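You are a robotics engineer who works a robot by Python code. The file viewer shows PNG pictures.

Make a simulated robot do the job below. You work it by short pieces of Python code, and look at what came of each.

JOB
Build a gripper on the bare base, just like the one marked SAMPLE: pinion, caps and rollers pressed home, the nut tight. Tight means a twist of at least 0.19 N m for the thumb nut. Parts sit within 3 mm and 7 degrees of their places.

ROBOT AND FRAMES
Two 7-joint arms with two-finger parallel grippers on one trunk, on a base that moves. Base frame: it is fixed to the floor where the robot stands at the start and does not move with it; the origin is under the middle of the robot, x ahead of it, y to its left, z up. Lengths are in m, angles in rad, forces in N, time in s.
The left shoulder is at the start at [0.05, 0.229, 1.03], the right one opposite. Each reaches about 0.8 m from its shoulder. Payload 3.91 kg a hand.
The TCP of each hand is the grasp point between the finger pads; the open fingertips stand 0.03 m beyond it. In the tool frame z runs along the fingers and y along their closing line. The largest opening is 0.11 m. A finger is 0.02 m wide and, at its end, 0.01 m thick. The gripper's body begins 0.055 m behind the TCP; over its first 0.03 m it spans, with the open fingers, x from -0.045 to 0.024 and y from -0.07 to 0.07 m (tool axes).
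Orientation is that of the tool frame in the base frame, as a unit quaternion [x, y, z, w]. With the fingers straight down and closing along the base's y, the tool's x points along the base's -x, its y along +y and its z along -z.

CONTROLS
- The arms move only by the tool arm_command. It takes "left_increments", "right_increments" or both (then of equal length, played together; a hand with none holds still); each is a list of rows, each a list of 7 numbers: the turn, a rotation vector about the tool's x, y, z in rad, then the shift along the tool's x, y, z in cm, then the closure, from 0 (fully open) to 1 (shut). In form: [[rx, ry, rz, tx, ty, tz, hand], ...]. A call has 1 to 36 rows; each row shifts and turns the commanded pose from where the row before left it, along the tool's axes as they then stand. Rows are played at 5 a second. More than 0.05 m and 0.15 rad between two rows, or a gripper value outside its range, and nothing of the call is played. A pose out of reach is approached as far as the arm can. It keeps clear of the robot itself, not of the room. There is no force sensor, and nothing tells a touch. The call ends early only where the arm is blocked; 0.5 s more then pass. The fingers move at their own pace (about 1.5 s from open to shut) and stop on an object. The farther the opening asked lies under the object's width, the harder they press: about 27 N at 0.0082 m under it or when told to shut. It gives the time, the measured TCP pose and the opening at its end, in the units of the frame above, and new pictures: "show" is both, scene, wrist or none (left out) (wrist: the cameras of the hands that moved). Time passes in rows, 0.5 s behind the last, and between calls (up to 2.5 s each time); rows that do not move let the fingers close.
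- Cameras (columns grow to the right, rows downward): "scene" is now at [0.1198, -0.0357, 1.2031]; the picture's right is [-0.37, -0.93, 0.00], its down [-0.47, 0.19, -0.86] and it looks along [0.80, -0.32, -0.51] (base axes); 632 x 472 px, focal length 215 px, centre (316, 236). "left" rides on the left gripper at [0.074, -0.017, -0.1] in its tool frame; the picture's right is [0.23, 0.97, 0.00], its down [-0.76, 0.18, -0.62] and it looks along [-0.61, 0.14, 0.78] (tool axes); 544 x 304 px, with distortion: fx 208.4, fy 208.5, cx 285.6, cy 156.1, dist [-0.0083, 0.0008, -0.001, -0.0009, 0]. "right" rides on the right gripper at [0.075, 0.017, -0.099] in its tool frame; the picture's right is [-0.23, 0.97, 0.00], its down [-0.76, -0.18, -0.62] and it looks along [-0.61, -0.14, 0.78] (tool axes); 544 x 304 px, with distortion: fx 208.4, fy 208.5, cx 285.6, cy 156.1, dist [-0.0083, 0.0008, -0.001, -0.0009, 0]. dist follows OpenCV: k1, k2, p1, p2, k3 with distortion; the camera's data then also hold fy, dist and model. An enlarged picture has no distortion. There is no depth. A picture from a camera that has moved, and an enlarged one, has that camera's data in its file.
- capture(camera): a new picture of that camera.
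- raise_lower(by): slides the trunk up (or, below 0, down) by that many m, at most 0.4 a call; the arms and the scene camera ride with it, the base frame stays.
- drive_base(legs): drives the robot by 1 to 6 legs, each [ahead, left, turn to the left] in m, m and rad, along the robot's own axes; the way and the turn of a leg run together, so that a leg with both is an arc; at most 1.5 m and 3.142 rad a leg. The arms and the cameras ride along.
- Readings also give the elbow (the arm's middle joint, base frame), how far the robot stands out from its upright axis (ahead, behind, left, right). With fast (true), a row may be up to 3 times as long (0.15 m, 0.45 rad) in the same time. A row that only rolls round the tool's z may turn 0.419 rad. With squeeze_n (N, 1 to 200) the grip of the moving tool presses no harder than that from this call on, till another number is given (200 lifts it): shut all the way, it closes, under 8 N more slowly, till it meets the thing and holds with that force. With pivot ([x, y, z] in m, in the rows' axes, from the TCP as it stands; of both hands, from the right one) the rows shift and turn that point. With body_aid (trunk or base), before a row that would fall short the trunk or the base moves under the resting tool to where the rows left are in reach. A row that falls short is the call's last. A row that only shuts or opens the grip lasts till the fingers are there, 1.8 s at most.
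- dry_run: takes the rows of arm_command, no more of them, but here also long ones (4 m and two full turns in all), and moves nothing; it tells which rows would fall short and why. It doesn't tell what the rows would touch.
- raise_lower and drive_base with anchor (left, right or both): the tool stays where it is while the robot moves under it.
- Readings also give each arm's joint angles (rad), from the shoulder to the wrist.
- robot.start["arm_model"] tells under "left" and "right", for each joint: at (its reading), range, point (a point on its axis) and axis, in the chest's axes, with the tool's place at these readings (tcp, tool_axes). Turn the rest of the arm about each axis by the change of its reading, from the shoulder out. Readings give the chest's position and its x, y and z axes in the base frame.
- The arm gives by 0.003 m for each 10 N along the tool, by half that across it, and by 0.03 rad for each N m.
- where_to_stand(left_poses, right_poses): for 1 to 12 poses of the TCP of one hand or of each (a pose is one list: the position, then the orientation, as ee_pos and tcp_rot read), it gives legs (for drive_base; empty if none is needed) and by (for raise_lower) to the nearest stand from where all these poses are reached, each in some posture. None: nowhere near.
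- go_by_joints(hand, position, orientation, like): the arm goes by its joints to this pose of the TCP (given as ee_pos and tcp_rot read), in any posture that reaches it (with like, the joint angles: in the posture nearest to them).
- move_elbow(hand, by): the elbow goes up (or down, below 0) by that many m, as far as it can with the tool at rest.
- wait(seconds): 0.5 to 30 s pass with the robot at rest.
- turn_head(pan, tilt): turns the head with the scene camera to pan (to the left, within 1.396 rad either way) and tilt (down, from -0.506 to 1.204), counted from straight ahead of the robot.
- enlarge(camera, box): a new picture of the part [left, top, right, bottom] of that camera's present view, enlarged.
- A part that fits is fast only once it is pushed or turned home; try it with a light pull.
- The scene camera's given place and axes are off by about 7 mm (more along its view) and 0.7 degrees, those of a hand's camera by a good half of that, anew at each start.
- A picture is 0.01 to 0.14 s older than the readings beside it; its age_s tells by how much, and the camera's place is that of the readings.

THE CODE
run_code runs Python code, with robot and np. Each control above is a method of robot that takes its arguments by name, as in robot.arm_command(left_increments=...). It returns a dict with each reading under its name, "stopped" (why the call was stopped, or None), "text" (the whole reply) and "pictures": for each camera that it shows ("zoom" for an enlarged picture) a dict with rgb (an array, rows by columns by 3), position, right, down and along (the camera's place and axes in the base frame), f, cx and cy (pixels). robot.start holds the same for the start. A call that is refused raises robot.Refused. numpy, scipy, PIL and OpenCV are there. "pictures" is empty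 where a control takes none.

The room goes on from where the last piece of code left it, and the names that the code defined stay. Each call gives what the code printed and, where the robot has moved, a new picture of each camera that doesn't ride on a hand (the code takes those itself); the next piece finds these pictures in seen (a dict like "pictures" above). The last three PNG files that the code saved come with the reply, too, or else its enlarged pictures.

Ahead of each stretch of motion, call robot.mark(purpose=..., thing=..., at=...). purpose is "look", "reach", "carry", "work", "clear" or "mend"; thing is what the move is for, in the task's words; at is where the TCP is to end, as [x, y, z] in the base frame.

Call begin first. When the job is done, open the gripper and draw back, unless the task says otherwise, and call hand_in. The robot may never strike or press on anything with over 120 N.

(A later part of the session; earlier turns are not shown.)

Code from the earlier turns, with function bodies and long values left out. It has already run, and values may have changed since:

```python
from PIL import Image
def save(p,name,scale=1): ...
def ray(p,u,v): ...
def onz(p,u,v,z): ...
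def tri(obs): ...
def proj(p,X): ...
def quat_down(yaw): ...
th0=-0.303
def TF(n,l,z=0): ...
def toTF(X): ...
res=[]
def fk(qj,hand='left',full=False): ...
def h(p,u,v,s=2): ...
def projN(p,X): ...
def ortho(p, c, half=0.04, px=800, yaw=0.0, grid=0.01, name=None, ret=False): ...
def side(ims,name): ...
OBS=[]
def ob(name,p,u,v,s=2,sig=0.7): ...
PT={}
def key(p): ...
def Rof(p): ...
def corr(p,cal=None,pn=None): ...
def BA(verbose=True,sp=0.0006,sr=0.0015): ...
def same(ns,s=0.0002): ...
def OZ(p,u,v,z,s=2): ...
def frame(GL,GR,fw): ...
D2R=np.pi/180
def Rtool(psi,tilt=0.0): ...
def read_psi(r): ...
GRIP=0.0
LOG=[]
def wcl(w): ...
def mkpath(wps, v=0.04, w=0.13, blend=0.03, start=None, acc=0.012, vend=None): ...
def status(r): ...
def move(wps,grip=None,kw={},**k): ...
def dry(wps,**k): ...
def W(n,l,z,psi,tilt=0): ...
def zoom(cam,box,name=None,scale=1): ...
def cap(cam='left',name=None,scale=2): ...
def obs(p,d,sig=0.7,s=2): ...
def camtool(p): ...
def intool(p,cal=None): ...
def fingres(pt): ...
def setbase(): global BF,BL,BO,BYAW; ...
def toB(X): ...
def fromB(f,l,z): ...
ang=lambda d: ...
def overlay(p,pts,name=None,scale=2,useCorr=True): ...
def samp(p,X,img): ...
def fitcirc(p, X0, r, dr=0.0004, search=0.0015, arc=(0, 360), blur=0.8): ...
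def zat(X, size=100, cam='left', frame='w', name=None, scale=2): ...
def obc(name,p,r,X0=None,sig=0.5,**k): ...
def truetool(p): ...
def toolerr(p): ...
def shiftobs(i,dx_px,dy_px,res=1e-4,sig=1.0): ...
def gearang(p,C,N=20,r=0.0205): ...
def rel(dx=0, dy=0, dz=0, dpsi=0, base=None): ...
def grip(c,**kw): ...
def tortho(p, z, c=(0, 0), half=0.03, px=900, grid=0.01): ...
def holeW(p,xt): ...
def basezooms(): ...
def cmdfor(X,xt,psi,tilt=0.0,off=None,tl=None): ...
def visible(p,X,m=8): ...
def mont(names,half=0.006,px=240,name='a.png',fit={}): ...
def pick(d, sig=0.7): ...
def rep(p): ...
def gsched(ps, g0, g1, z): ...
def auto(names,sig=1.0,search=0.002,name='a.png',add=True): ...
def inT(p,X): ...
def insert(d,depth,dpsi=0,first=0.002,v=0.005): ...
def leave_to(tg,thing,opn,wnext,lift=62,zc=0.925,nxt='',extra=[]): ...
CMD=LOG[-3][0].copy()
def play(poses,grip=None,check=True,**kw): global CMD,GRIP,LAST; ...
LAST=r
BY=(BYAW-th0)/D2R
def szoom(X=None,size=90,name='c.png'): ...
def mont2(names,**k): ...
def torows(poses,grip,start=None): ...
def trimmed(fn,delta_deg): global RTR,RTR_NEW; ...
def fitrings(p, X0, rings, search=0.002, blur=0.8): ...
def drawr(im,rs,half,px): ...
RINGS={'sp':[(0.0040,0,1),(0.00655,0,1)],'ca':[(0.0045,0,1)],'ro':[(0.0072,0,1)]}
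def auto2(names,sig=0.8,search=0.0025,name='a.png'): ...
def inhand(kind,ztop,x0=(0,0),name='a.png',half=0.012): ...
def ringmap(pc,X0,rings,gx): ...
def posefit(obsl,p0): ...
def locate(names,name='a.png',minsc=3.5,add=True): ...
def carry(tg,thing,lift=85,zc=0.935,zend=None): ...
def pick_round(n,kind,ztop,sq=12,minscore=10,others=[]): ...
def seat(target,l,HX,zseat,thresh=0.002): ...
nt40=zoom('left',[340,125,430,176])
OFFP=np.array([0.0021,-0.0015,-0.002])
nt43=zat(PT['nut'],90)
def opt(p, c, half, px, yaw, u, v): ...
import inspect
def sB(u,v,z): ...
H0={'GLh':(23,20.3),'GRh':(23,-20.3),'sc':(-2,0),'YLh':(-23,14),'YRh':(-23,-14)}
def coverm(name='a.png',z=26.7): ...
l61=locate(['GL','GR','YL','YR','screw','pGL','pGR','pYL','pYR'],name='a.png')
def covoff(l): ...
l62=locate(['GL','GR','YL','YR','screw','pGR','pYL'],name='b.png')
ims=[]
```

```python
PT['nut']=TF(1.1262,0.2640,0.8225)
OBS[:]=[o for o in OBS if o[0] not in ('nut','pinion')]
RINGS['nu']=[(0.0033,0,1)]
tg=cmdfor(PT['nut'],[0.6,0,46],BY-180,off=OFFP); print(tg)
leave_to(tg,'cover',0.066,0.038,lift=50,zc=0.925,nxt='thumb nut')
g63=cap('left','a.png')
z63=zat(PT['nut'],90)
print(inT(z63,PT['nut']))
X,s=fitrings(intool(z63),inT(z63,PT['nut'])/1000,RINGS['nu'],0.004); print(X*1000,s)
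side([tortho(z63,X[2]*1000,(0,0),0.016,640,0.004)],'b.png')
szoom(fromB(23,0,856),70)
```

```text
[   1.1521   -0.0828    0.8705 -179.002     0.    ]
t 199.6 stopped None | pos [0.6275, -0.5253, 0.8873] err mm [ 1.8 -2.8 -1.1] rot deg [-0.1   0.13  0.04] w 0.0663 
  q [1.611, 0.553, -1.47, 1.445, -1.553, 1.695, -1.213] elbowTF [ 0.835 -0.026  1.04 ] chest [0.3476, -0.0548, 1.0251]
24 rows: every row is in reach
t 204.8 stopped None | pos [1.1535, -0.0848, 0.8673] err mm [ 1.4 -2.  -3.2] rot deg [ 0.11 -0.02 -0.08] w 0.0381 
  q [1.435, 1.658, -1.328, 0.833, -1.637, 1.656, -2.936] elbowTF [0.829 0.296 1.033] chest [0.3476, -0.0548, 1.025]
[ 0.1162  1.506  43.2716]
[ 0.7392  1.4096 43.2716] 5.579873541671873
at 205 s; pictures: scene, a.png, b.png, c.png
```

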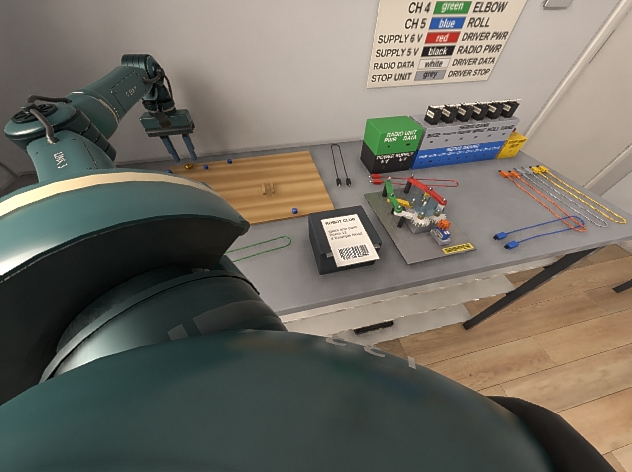

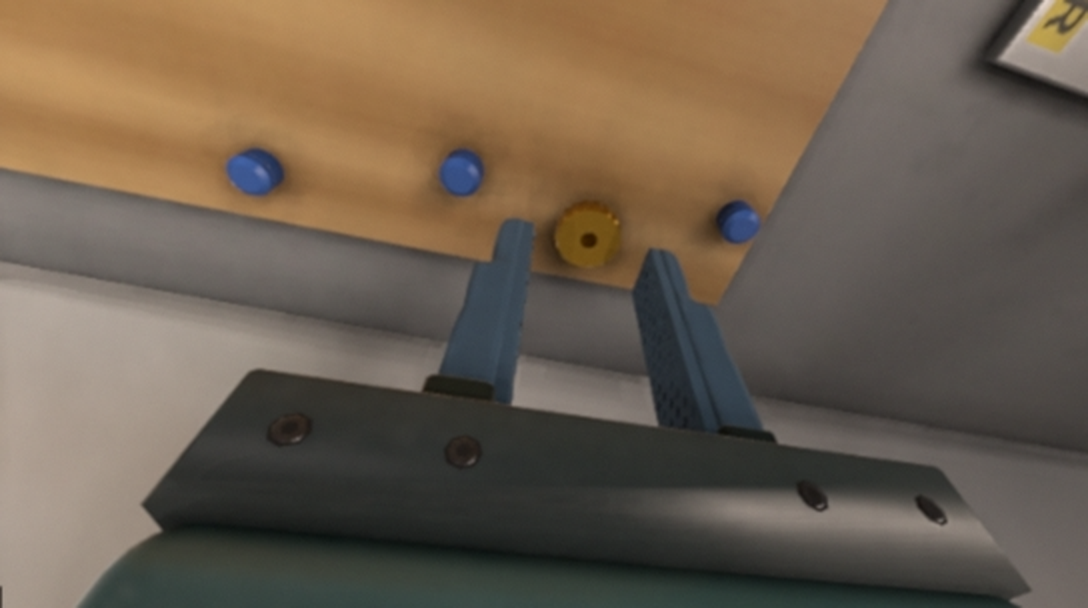

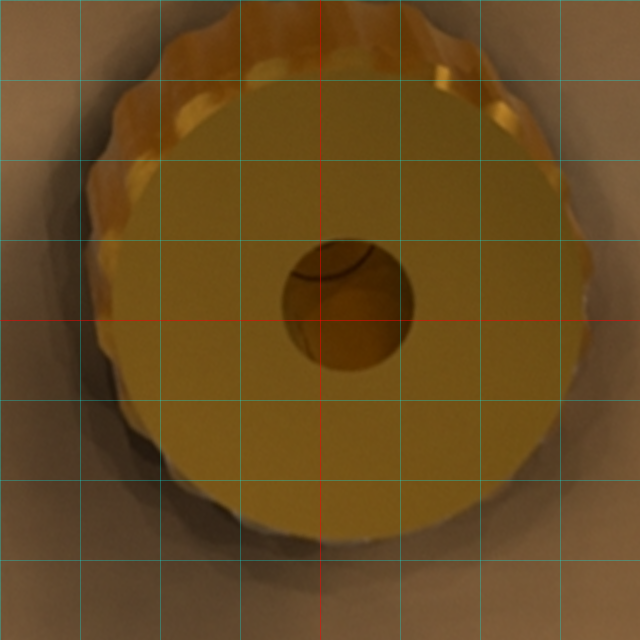

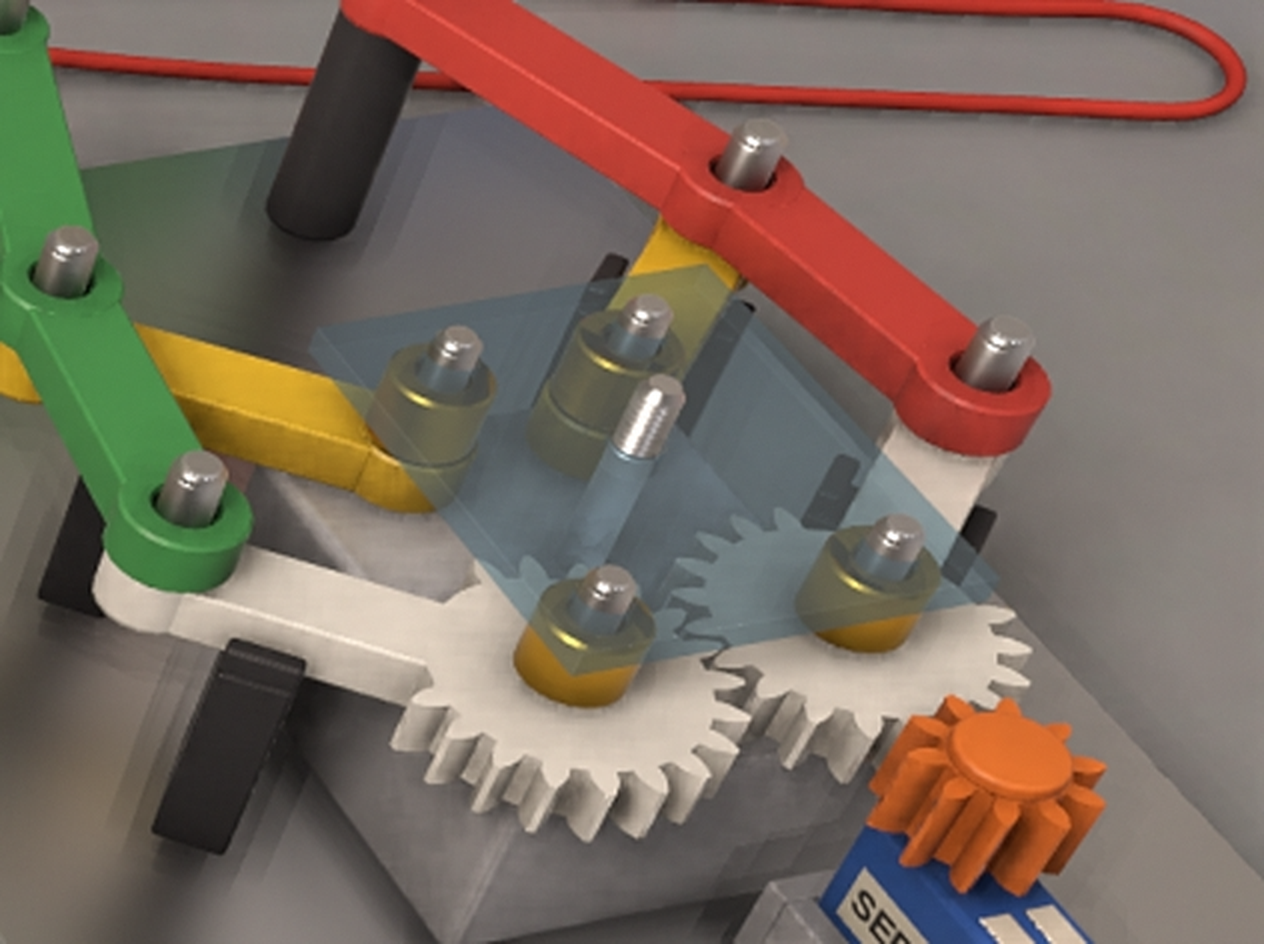

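```python
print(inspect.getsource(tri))
A=[]
for p,(u,v) in ((nt40,(325,236)),(nt43,(356,230))):
    k=300/0.024; Xo=TF(1.1192,0.2633,0.8261); up=np.array([np.cos(th0),np.sin(th0),0]); rt=np.array([np.sin(th0),-np.cos(th0),0])
    Xp=Xo+rt*(u+0.5-300)/k-up*(v+0.5-300)/k; o=corr(p)['position']; A.append((o,(Xp-o)/np.linalg.norm(Xp-o)))
Xp=holeW(z63,X*1000); o=corr(z63)['position']; A.append((o,(Xp-o)/np.linalg.norm(Xp-o)))
def trir(A):
    M=sum(np.eye(3)-np.outer(d,d) for o,d in A); b=sum((np.eye(3)-np.outer(d,d))@o for o,d in A); Xx=np.linalg.solve(M,b)
    return Xx,[np.linalg.norm(np.cross(Xx-o,d))*1000 for o,d in A]
Xn,res=trir(A); print(toTF(Xn),res,inT(z63,Xn)); rep(g63)
CP={n:zat(PT[n],70) for n in ('cap1','cap2','cap3')}
side([ortho(corr(CP[n]),PT[n],0.012,400,th0,grid=0.002) for n in CP],'a.png'); print([toTF(PT[n]) for n in CP])
```

```text
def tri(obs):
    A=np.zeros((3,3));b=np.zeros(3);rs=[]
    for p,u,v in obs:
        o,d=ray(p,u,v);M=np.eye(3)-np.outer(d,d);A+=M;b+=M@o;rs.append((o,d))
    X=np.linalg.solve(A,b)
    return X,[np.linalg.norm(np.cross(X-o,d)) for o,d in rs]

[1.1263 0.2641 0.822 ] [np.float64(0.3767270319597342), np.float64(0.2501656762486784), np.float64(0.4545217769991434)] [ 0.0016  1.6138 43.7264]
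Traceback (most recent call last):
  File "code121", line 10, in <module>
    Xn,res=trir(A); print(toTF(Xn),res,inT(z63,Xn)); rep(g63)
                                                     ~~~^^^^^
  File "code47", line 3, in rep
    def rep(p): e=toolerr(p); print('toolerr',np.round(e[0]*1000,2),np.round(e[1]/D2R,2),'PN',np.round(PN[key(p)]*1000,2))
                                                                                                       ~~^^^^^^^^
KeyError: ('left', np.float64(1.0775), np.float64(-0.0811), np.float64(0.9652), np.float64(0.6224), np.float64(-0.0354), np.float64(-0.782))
at 205 s; pictures: none, as the robot has not moved
```

```python
CP={n:zat(PT[n],70) for n in ('cap1','cap2','cap3')}
side([ortho(corr(CP[n]),PT[n],0.012,400,th0,grid=0.002) for n in CP],'c.png'); print([toTF(PT[n]) for n in CP])
move([rel(-0.3,1.5,-23.0)],v=0.012,acc=0.005,vend=0.004)
grip(1.0,squeeze_n=200)
HXn,z64=inhand('nu',21.0,name='a.png',half=0.016)
```

```text
[array([1.108 , 0.3196, 0.82  ]), array([1.1163, 0.2151, 0.8198]), array([1.1341, 0.1433, 0.8197])]
t 206.0 stopped None | pos [1.1524, -0.0847, 0.8425] err mm [-0.4 -3.2 -5. ] rot deg [-0.    0.   -0.08] w 0.0381 
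  q [1.391, 1.667, -1.398, 0.841, -1.555, 1.576, -2.932] elbowTF [0.825 0.3   1.031] chest [0.3476, -0.0548, 1.025]
t 206.8 stopped None | pos [1.1523, -0.0847, 0.8423] err mm [-0.5 -3.2 -5.2] rot deg [-0.    0.   -0.08] w 0.0246 
  q [1.391, 1.667, -1.398, 0.841, -1.553, 1.574, -2.932] elbowTF [0.825 0.3   1.031] chest [0.3476, -0.0548, 1.025]
in hand [-0.24 -0.27 21.  ] score 5.9
at 207 s; pictures: scene, c.png, a.png
```

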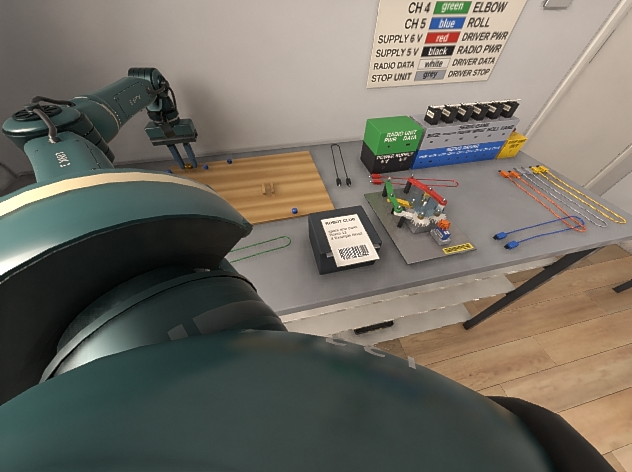

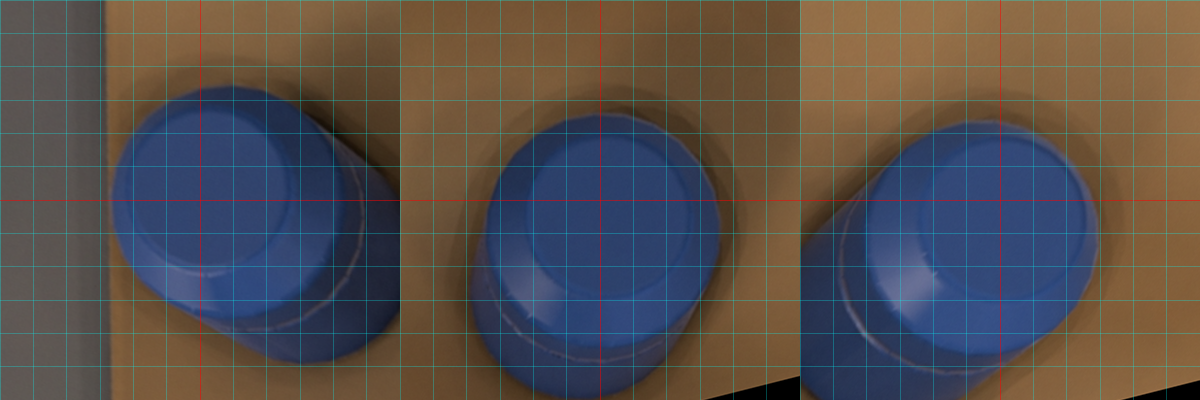

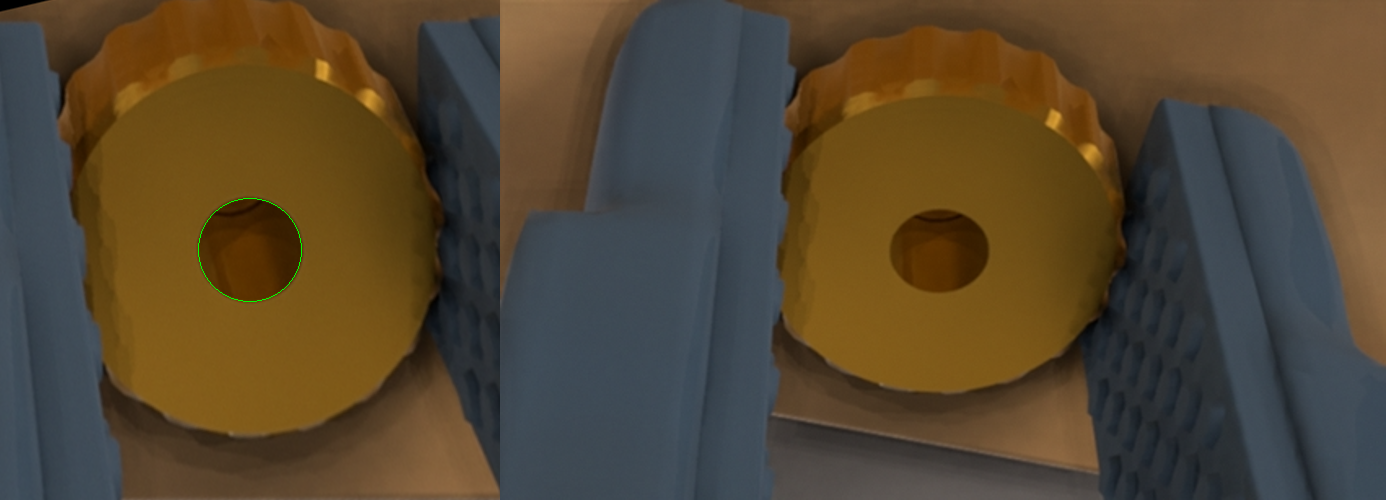

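```python
HXn=np.array([-0.55,-0.17,35.5]); AX=np.array([0.63,0.33,0]); OFFM=np.array([0.00205,-0.0027,-0.0009])
def nutcmd(z,psi,d=np.zeros(3)): 
    c=cmdfor(fromB(25,0,z),HXn-AX,psi,off=OFFM); c[:3]+=d; return c
tg=nutcmd(872.0,54.0); print(tg)
carry(tg,'thumb nut',lift=95,zc=0.945,zend=0.897)
l65=locate(['GL','GR','YL','YR','pGL','pGR','pYL','pYR'],name='a.png')
print(toB(holeW(l65,HXn)))
save(l65,'b.png',2)
sz=szoom(fromB(25,0,868),44)
```

```text
[ 0.6295 -0.5235  0.9084 54.      0.    ]
t 215.2 stopped None | pos [0.6299, -0.527, 0.9078] err mm [ 0.4 -3.5 -0.6] rot deg [ 0.04  0.25 -0.39] w 0.0246 
  q [1.656, 0.553, -1.489, 1.428, -1.513, 1.705, 2.836] elbowTF [ 0.836 -0.028  1.055] chest [0.3471, -0.0554, 1.0306]
used ['GL', 'pGL', 'pYR'] of 7 res [1.4 0.9 0.8]
toolerr [ 1.39 -2.13 -0.86] [-0.1  -0.04 -0.46] PN [ 0.79 -0.16 -0.22  0.3  -0.07 -0.75]
[ 24.8496   0.5412 872.0465]
at 215 s; pictures: scene, a.png, b.png, c.png
```

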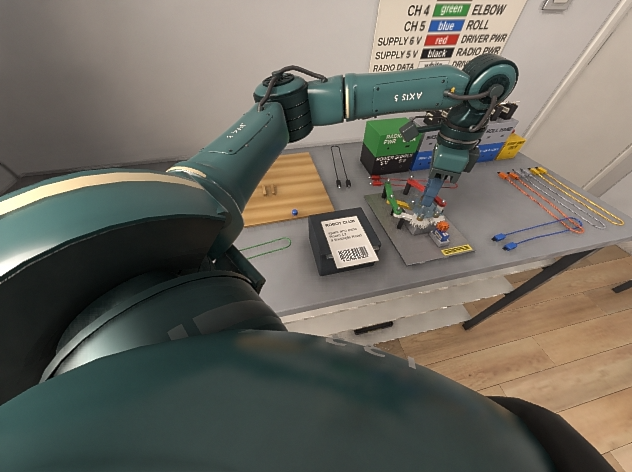

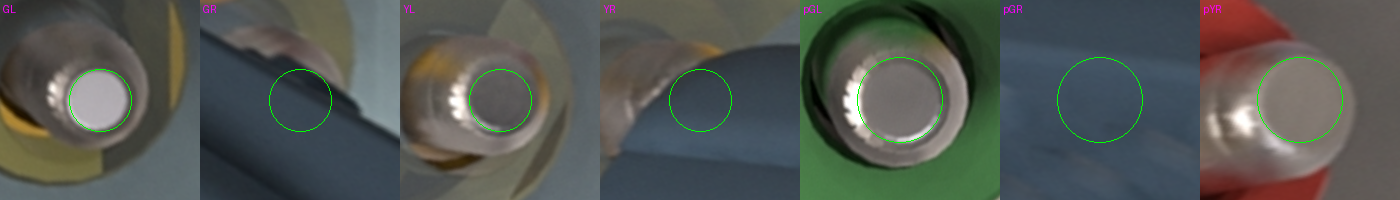

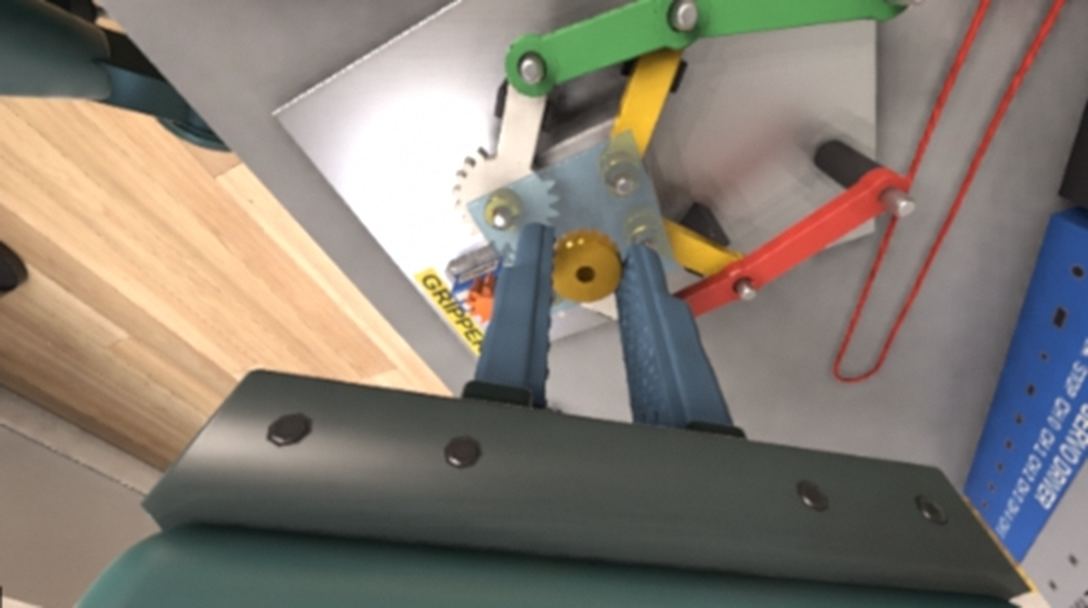

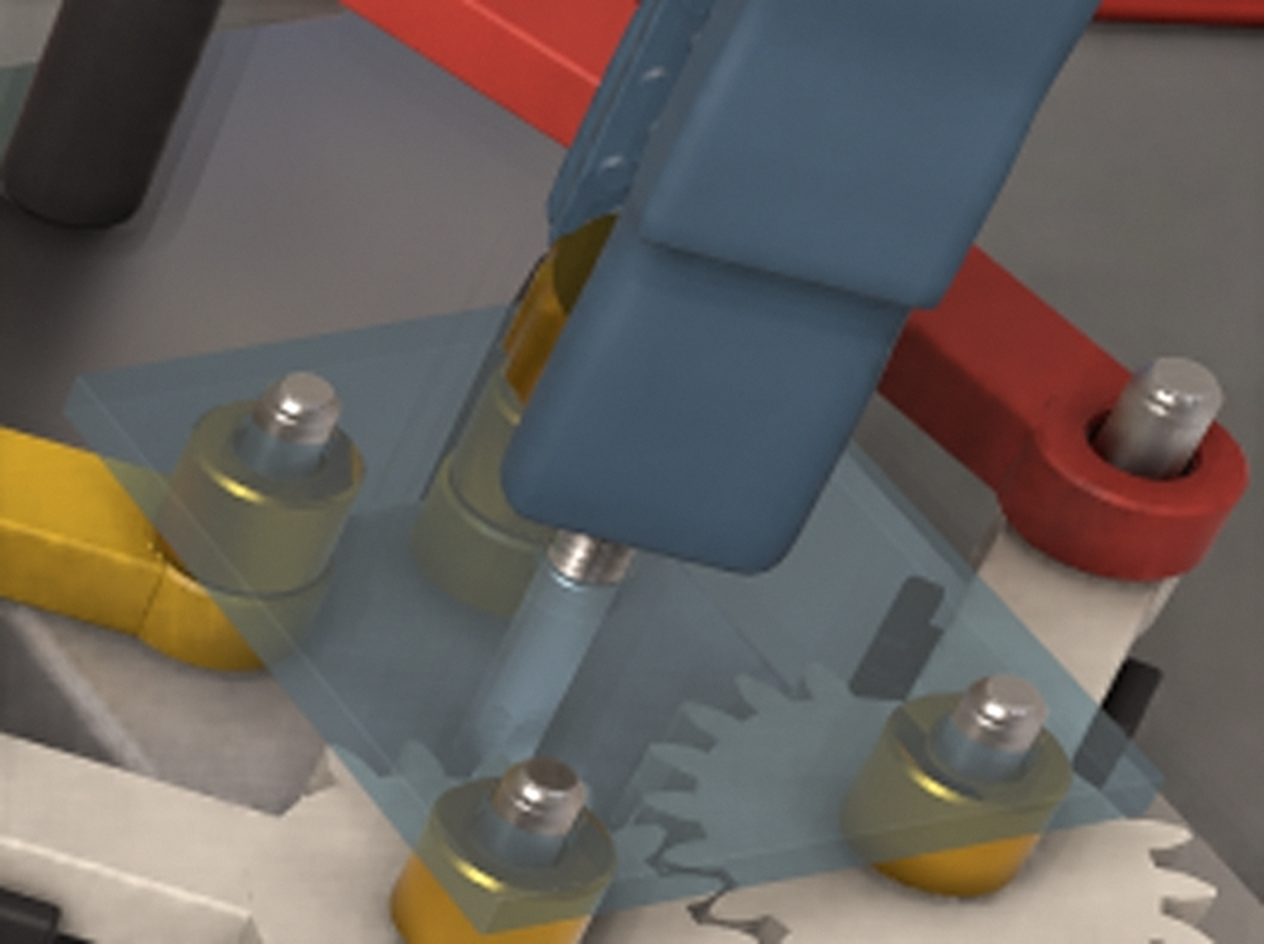

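```python
DN=BF*0.00015-BL*0.0005
insert(DN[:2],0.0085,first=0.0015,v=0.002)
l66=locate(['GL','YL','pGL','pYL','pYR','tR'],name='a.png')
print(toB(holeW(l66,HXn)))
_=inhand('nu',21.5,name='b.png',half=0.016)
sz=szoom(fromB(25,0,868),44)
```

```text
t 216.4 stopped None | pos [0.6294, -0.5269, 0.8993] err mm [-0.1 -2.9 -0.6] rot deg [ 0.18  0.18 -0.28] w 0.0245 
  q [1.644, 0.555, -1.496, 1.431, -1.522, 1.693, 2.836] elbowTF [ 0.836 -0.026  1.052] chest [0.3472, -0.0554, 1.0306]
used ['GL', 'YL', 'pGL'] of 5 res [0.9 2.  0.4]
toolerr [ 1.62 -1.99  0.1 ] [-0.01  0.05 -0.34] PN [ 0.46 -0.5  -0.75 -0.63 -1.25 -1.49]
[ 25.1065   0.2765 864.5072]
in hand [-0.23 -0.21 21.5 ] score 6.8
at 216 s; pictures: scene, a.png, b.png, c.png
```

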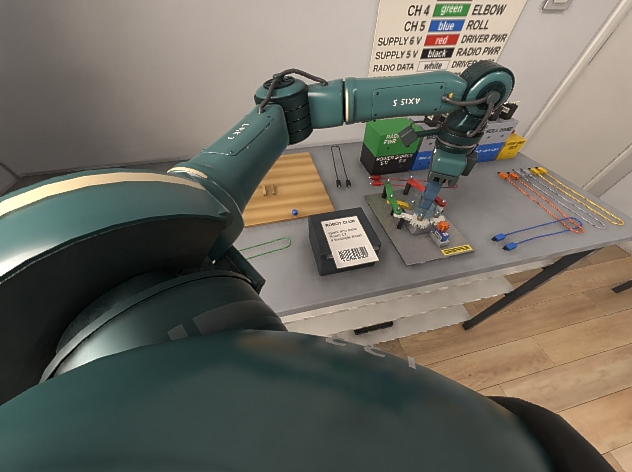

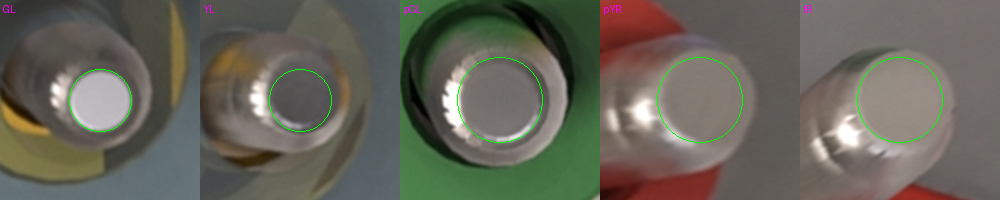

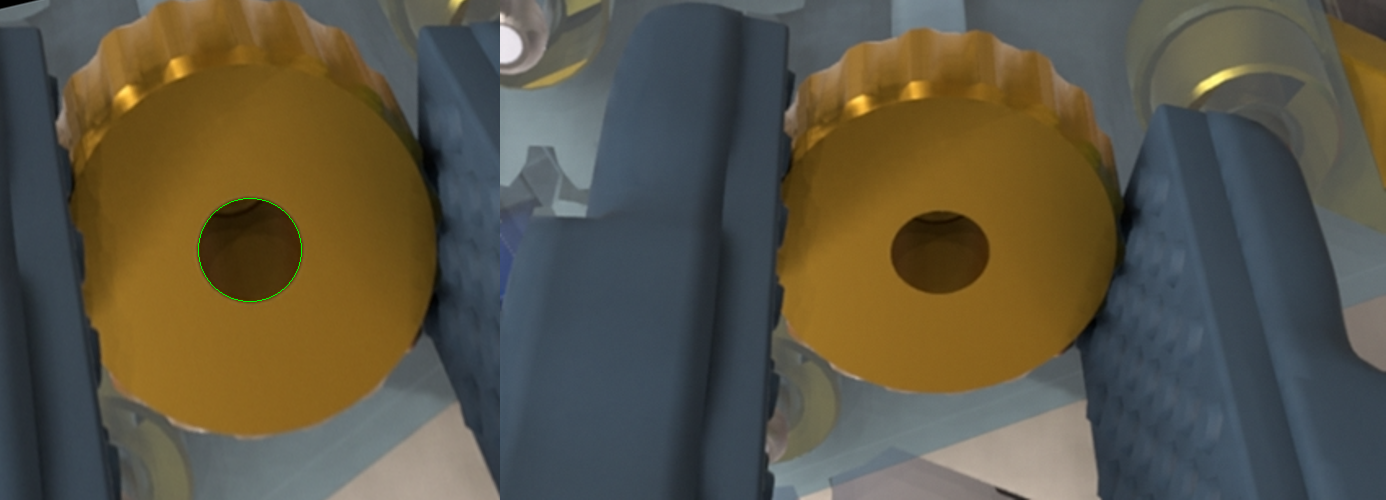

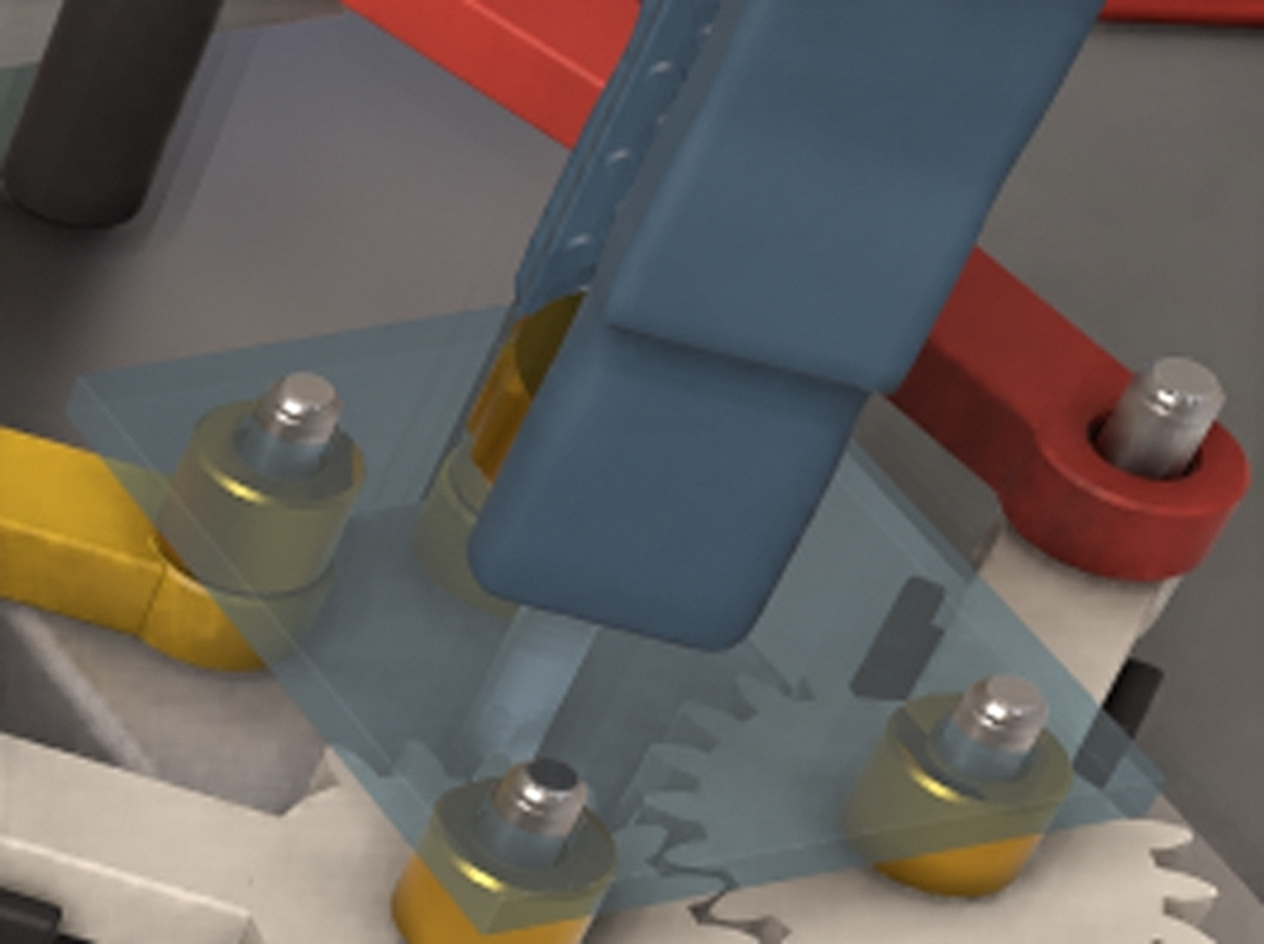

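```python
HXn=np.array([-0.35,-0.2,35.8])
robot.mark(purpose='work',thing='thumb nut',at=[float(PT['screw'][0]),float(PT['screw'][1]),0.896])
def turnpath(p0,p1,z0,z1,d0,d1=None,w=8.0):
    d1=d0 if d1 is None else d1
    n=int(np.ceil(abs(p1-p0)/w))+2; st=np.minimum(np.minimum(np.arange(1,n+1),np.arange(n,0,-1))/2.5,1); s=np.cumsum(st)/st.sum()
    return [nutcmd(z0+(z1-z0)*min(1,t*1.0),p0+(p1-p0)*t,d0+(d1-d0)*t) for t in s]
c=nutcmd(863.5,54.0,DN); print((c-CMD)[:3]*1000)
DN=DN+np.r_[(CMD-c)[:2],0]
ps=turnpath(54,-60,862.8,861.6,DN); print(len(ps))
play(ps)
l67=locate(['GL','GR','YL','YR','pGL','pGR','pYL','pYR','tR','tL'],name='a.png')
print(toB(holeW(l67,HXn)))
_,z67=inhand('nu',21.8,name='b.png',half=0.016)
sz=szoom(fromB(25,0,868),44)
```

```text
[-0.1431 -0.144   0.2995]
17
t 220.1 stopped None | pos [0.6305, -0.5278, 0.8996] err mm [ 2.4 -2.6  1.3] rot deg [ 0.04 -0.32  0.27] w 0.0242 
  q [1.621, 0.545, -1.463, 1.424, -1.552, 1.714, 0.857] elbowTF [ 0.836 -0.029  1.047] chest [0.3472, -0.0551, 1.0306]
used ['GR', 'YR', 'pGL', 'pGR', 'pYL'] of 8 res [0.9 1.  0.9 0.8 1.3]
toolerr [ 2.3  -1.94  1.  ] [-0.03 -0.21  0.13] PN [ 0.18 -0.89 -0.55 -1.23 -1.27 -3.86]
[ 25.3777  -0.2862 863.5005]
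in hand [-0.29 -0.11 21.8 ] score 9.8
at 220 s; pictures: scene, a.png, b.png, c.png
```

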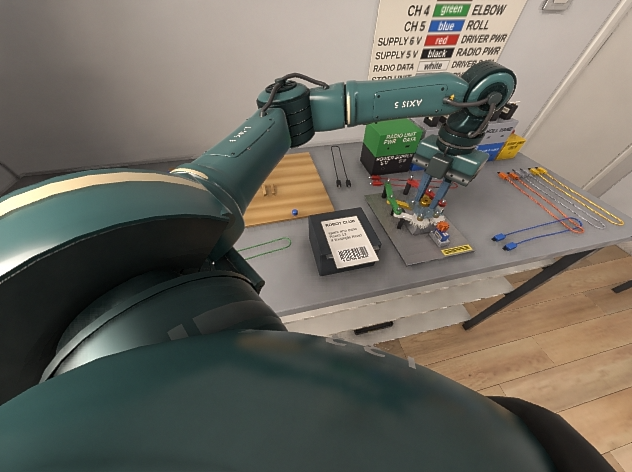

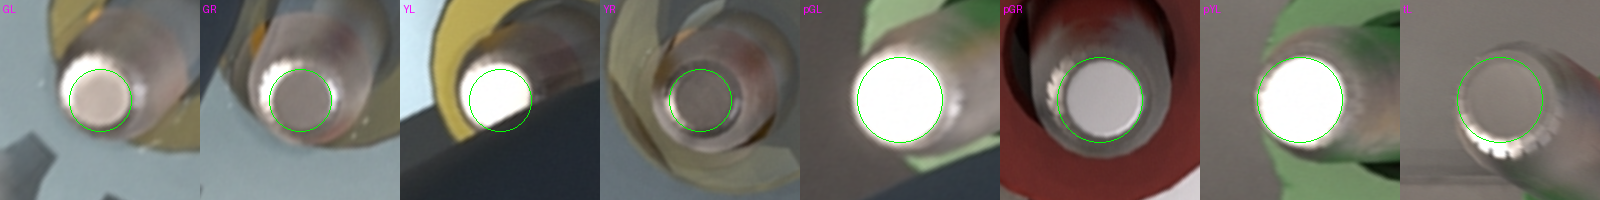

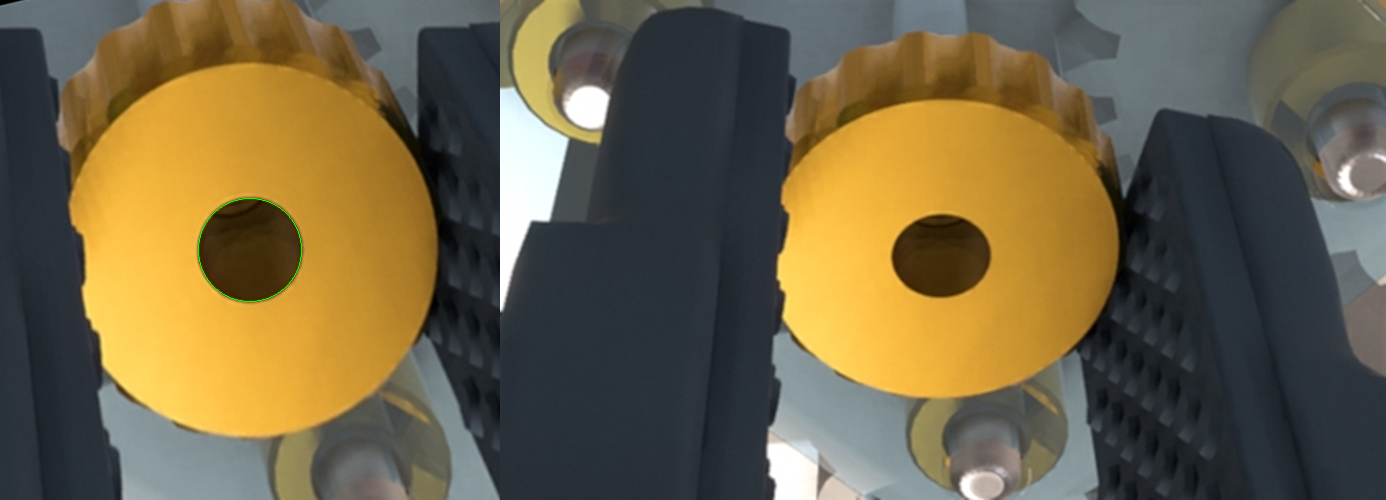

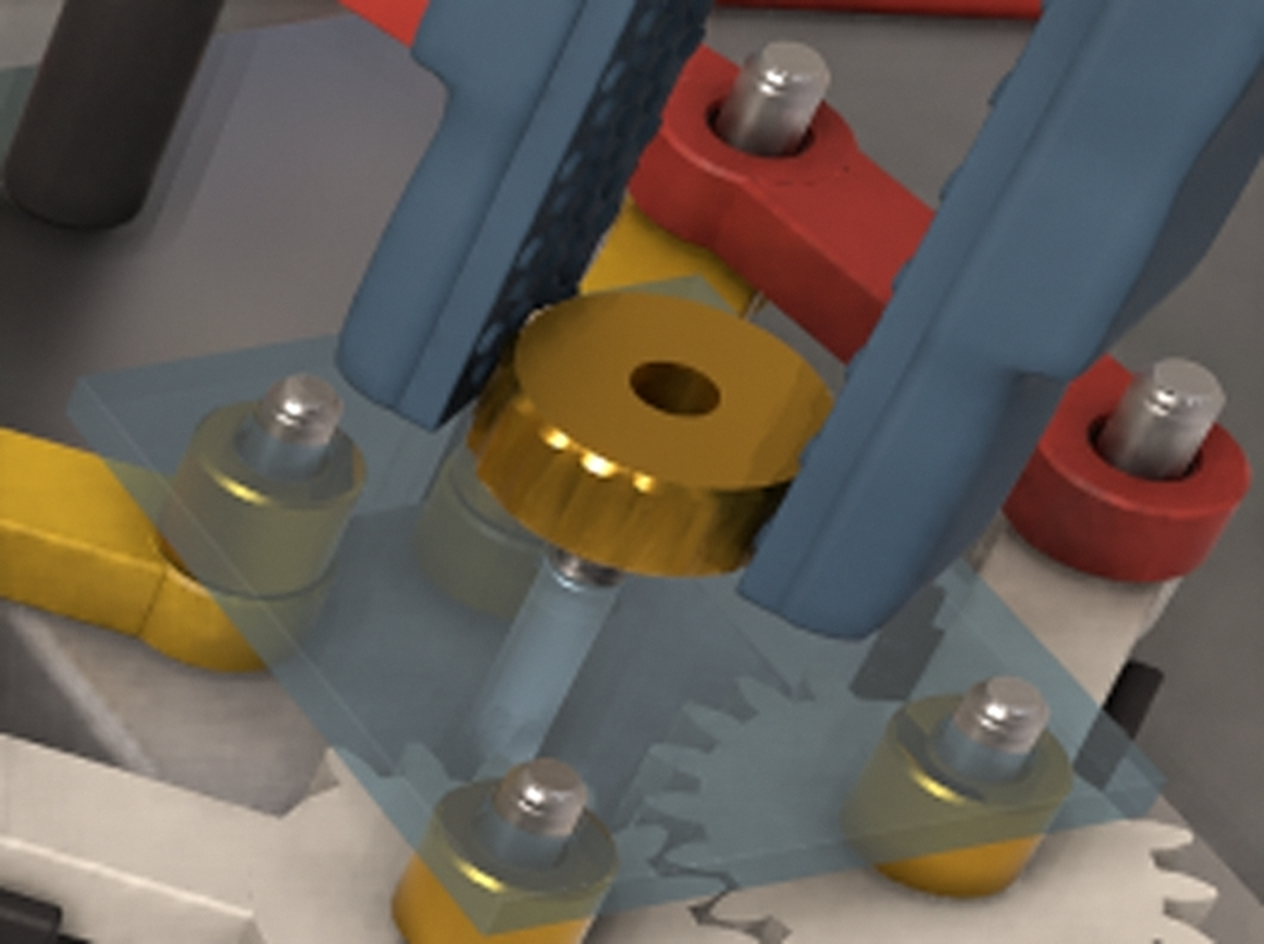

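```python
def nutz(sz,u,v):
    pc=corr(sz); a=toB(onz(pc,u/2-0.25,v/2-0.25,0.870)); b=toB(onz(pc,u/2-0.25,v/2-0.25,0.880)); d=b-a
    t=((np.array([25,0])-a[:2])@d[:2])/(d[:2]@d[:2]); return np.round(a+t*d,2)
print(nutz(sz,675,388))
ps=turnpath(-60,-240,861.6,860.4,DN); print(len(ps))
play(ps)
l68=locate(['GL','GR','YL','YR','pGL','pGR','pYL','pYR','tR','tL'],name='a.png')
print(toB(holeW(l68,HXn)))
_,z68=inhand('nu',21.8,name='b.png',half=0.016)
sz=szoom(fromB(25,0,868),44)
```

```text
[ 24.76  -0.22 877.48]
25
t 225.5 stopped None | pos [0.6292, -0.5254, 0.8976] err mm [ 0.5 -2.3  0.5] rot deg [-0.32 -0.04 -0.05] w 0.0243 
  q [1.62, 0.555, -1.459, 1.44, -1.55, 1.709, -2.285] elbowTF [ 0.836 -0.023  1.045] chest [0.3459, -0.0539, 1.0287]
used ['GL', 'GR', 'pYL', 'pYR'] of 10 res [0.5 0.3 0.4 1.1]
toolerr [ 1.44 -2.78  0.92] [-0.32 -0.09 -0.06] PN [-0.04 -1.02  0.29 -0.34  0.03 -0.96]
[ 24.734   -0.1176 862.2288]
in hand [-0.72  0.03 21.8 ] score 5.6
at 225 s; pictures: scene, a.png, b.png, c.png
```

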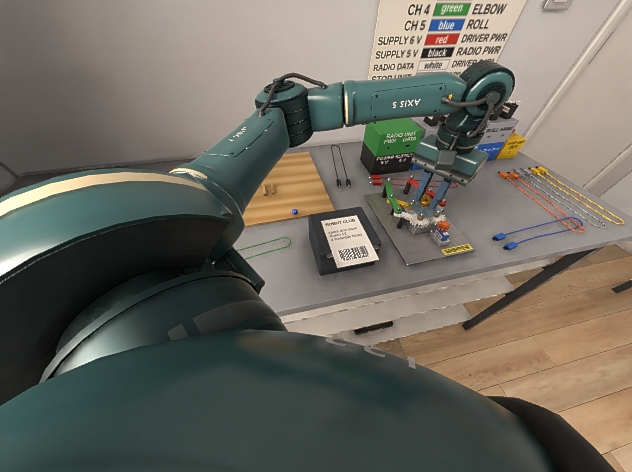

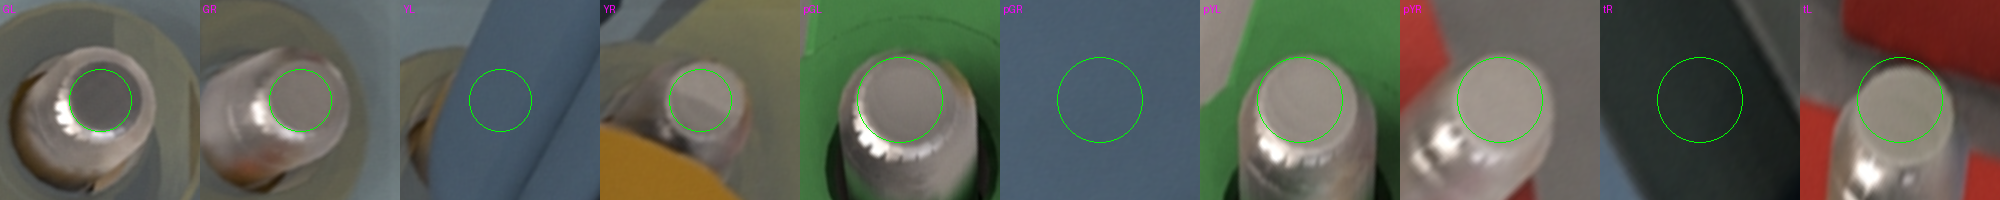

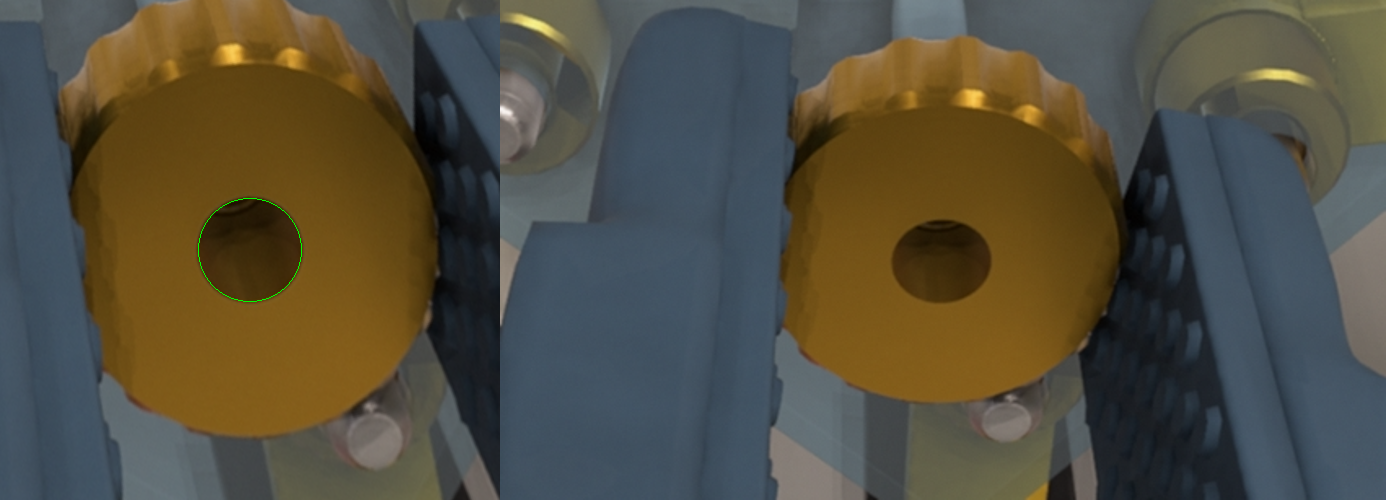

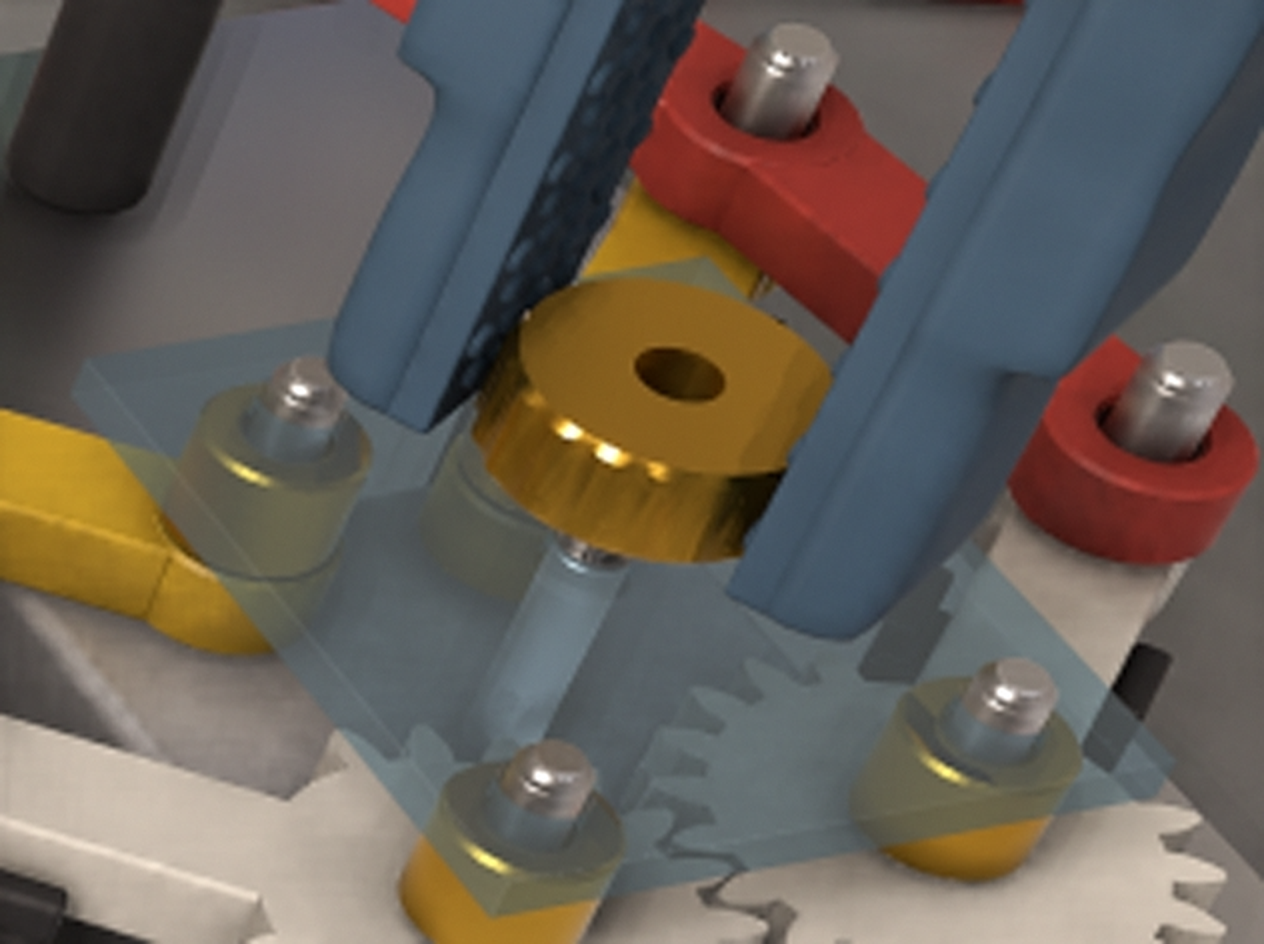

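```python
print(nutz(sz,680,374))
CEN=cmdfor(fromB(25,0,862.0),[0,0,35.8],0,off=OFFM); CEN[:3]+=DN; print(CEN)
def roll(p1,w=22.0,g=None):
    global CMD,LAST,GRIP
    g=GRIP if g is None else g
    n=int(np.ceil(abs(p1-CMD[3])/w))+2; st=np.minimum(np.minimum(np.arange(1,n+1),np.arange(n,0,-1))/2.5,1); st=st/st.sum()*(p1-CMD[3])
    if np.abs(st).max()>23.9: return roll(p1,w*0.93,g)
    rows=[[0,0,float(-a*D2R),0,0,0,float(g)] for a in st]
    d=robot.dry_run(left_increments=rows)
    if 'every row is in reach' not in d['text']: raise RuntimeError('dry run: '+d['text'])
    r=robot.arm_command(left_increments=rows); CMD=CMD.copy(); CMD[3]=p1; GRIP=g; LAST=r; LOG.append((CMD.copy(),r))
    if r['stopped'] or 'short' in r['text']: print('!!!! STOPPED',r['text']); raise RuntimeError('stopped')
    status(r); return r
print(torows([rel(dpsi=-5)],[1.0]))
play(turnpath(-240,-275,860.4,861.6,DN))
```

```text
[ 24.72  -0.26 877.01]
[ 0.6284 -0.5242  0.8987  0.      0.    ]
[[0.0, -1.019473500288904e-17, 0.08726646259971693, 0.0, 0.0, 0.0, 1.0]]
t 227.1 stopped None | pos [0.6297, -0.5255, 0.8975] err mm [ 0.4 -2.1 -0.8] rot deg [-0.25 -0.03  0.19] w 0.0243 
  q [1.614, 0.553, -1.45, 1.438, -1.555, 1.716, -2.892] elbowTF [ 0.837 -0.028  1.043] chest [0.3461, -0.0538, 1.0287]
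at 227 s; pictures: scene
```

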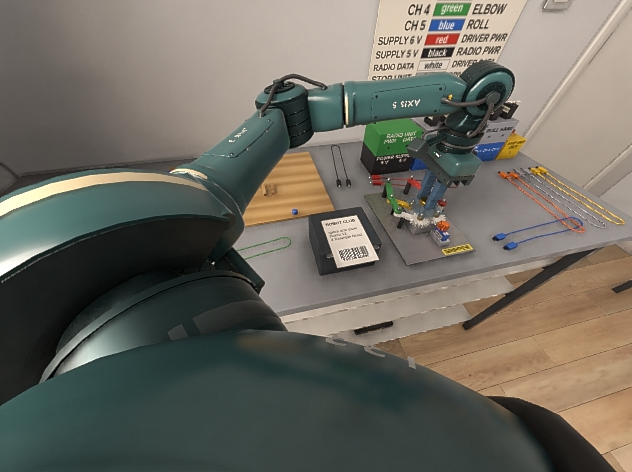

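```python
t=CEN.copy(); t[3]=CMD[3]; t[2]=0.8982
play([t],wcl(0.033))
roll(55.0)
_,z69a=inhand('nu',21.0,name='a.png',half=0.018)
grip(1.0,squeeze_n=12)
_,z69=inhand('nu',21.0,name='b.png',half=0.016)
```

```text
t 227.8 stopped None | pos [0.6299, -0.5268, 0.8967] err mm [ 1.5 -2.6 -1.5] rot deg [-0.25 -0.03  0.19] w 0.0331 
  q [1.613, 0.55, -1.452, 1.435, -1.557, 1.712, -2.894] elbowTF [ 0.837 -0.029  1.043] chest [0.346, -0.0543, 1.0287]
t 231.6 stopped None | pos [0.6299, -0.5271, 0.8966] err mm [ 1.5 -2.9 -1.6] rot deg [ 0.18 -0.18  0.17] w 0.0331 
  q [1.627, 0.548, -1.482, 1.428, -1.541, 1.696, 2.864] elbowTF [ 0.835 -0.027  1.048] chest [0.3462, -0.0551, 1.0304]
in hand [ 0.47  0.17 21.  ] score 5.8
t 232.4 stopped None | pos [0.6298, -0.5271, 0.8967] err mm [ 1.4 -2.9 -1.5] rot deg [ 0.18 -0.18  0.28] w 0.0247 
  q [1.627, 0.548, -1.482, 1.428, -1.539, 1.696, 2.866] elbowTF [ 0.835 -0.027  1.048] chest [0.3462, -0.0551, 1.0304]
in hand [ 0.62  0.24 21.  ] score 5.8
at 232 s; pictures: scene, a.png, b.png
```

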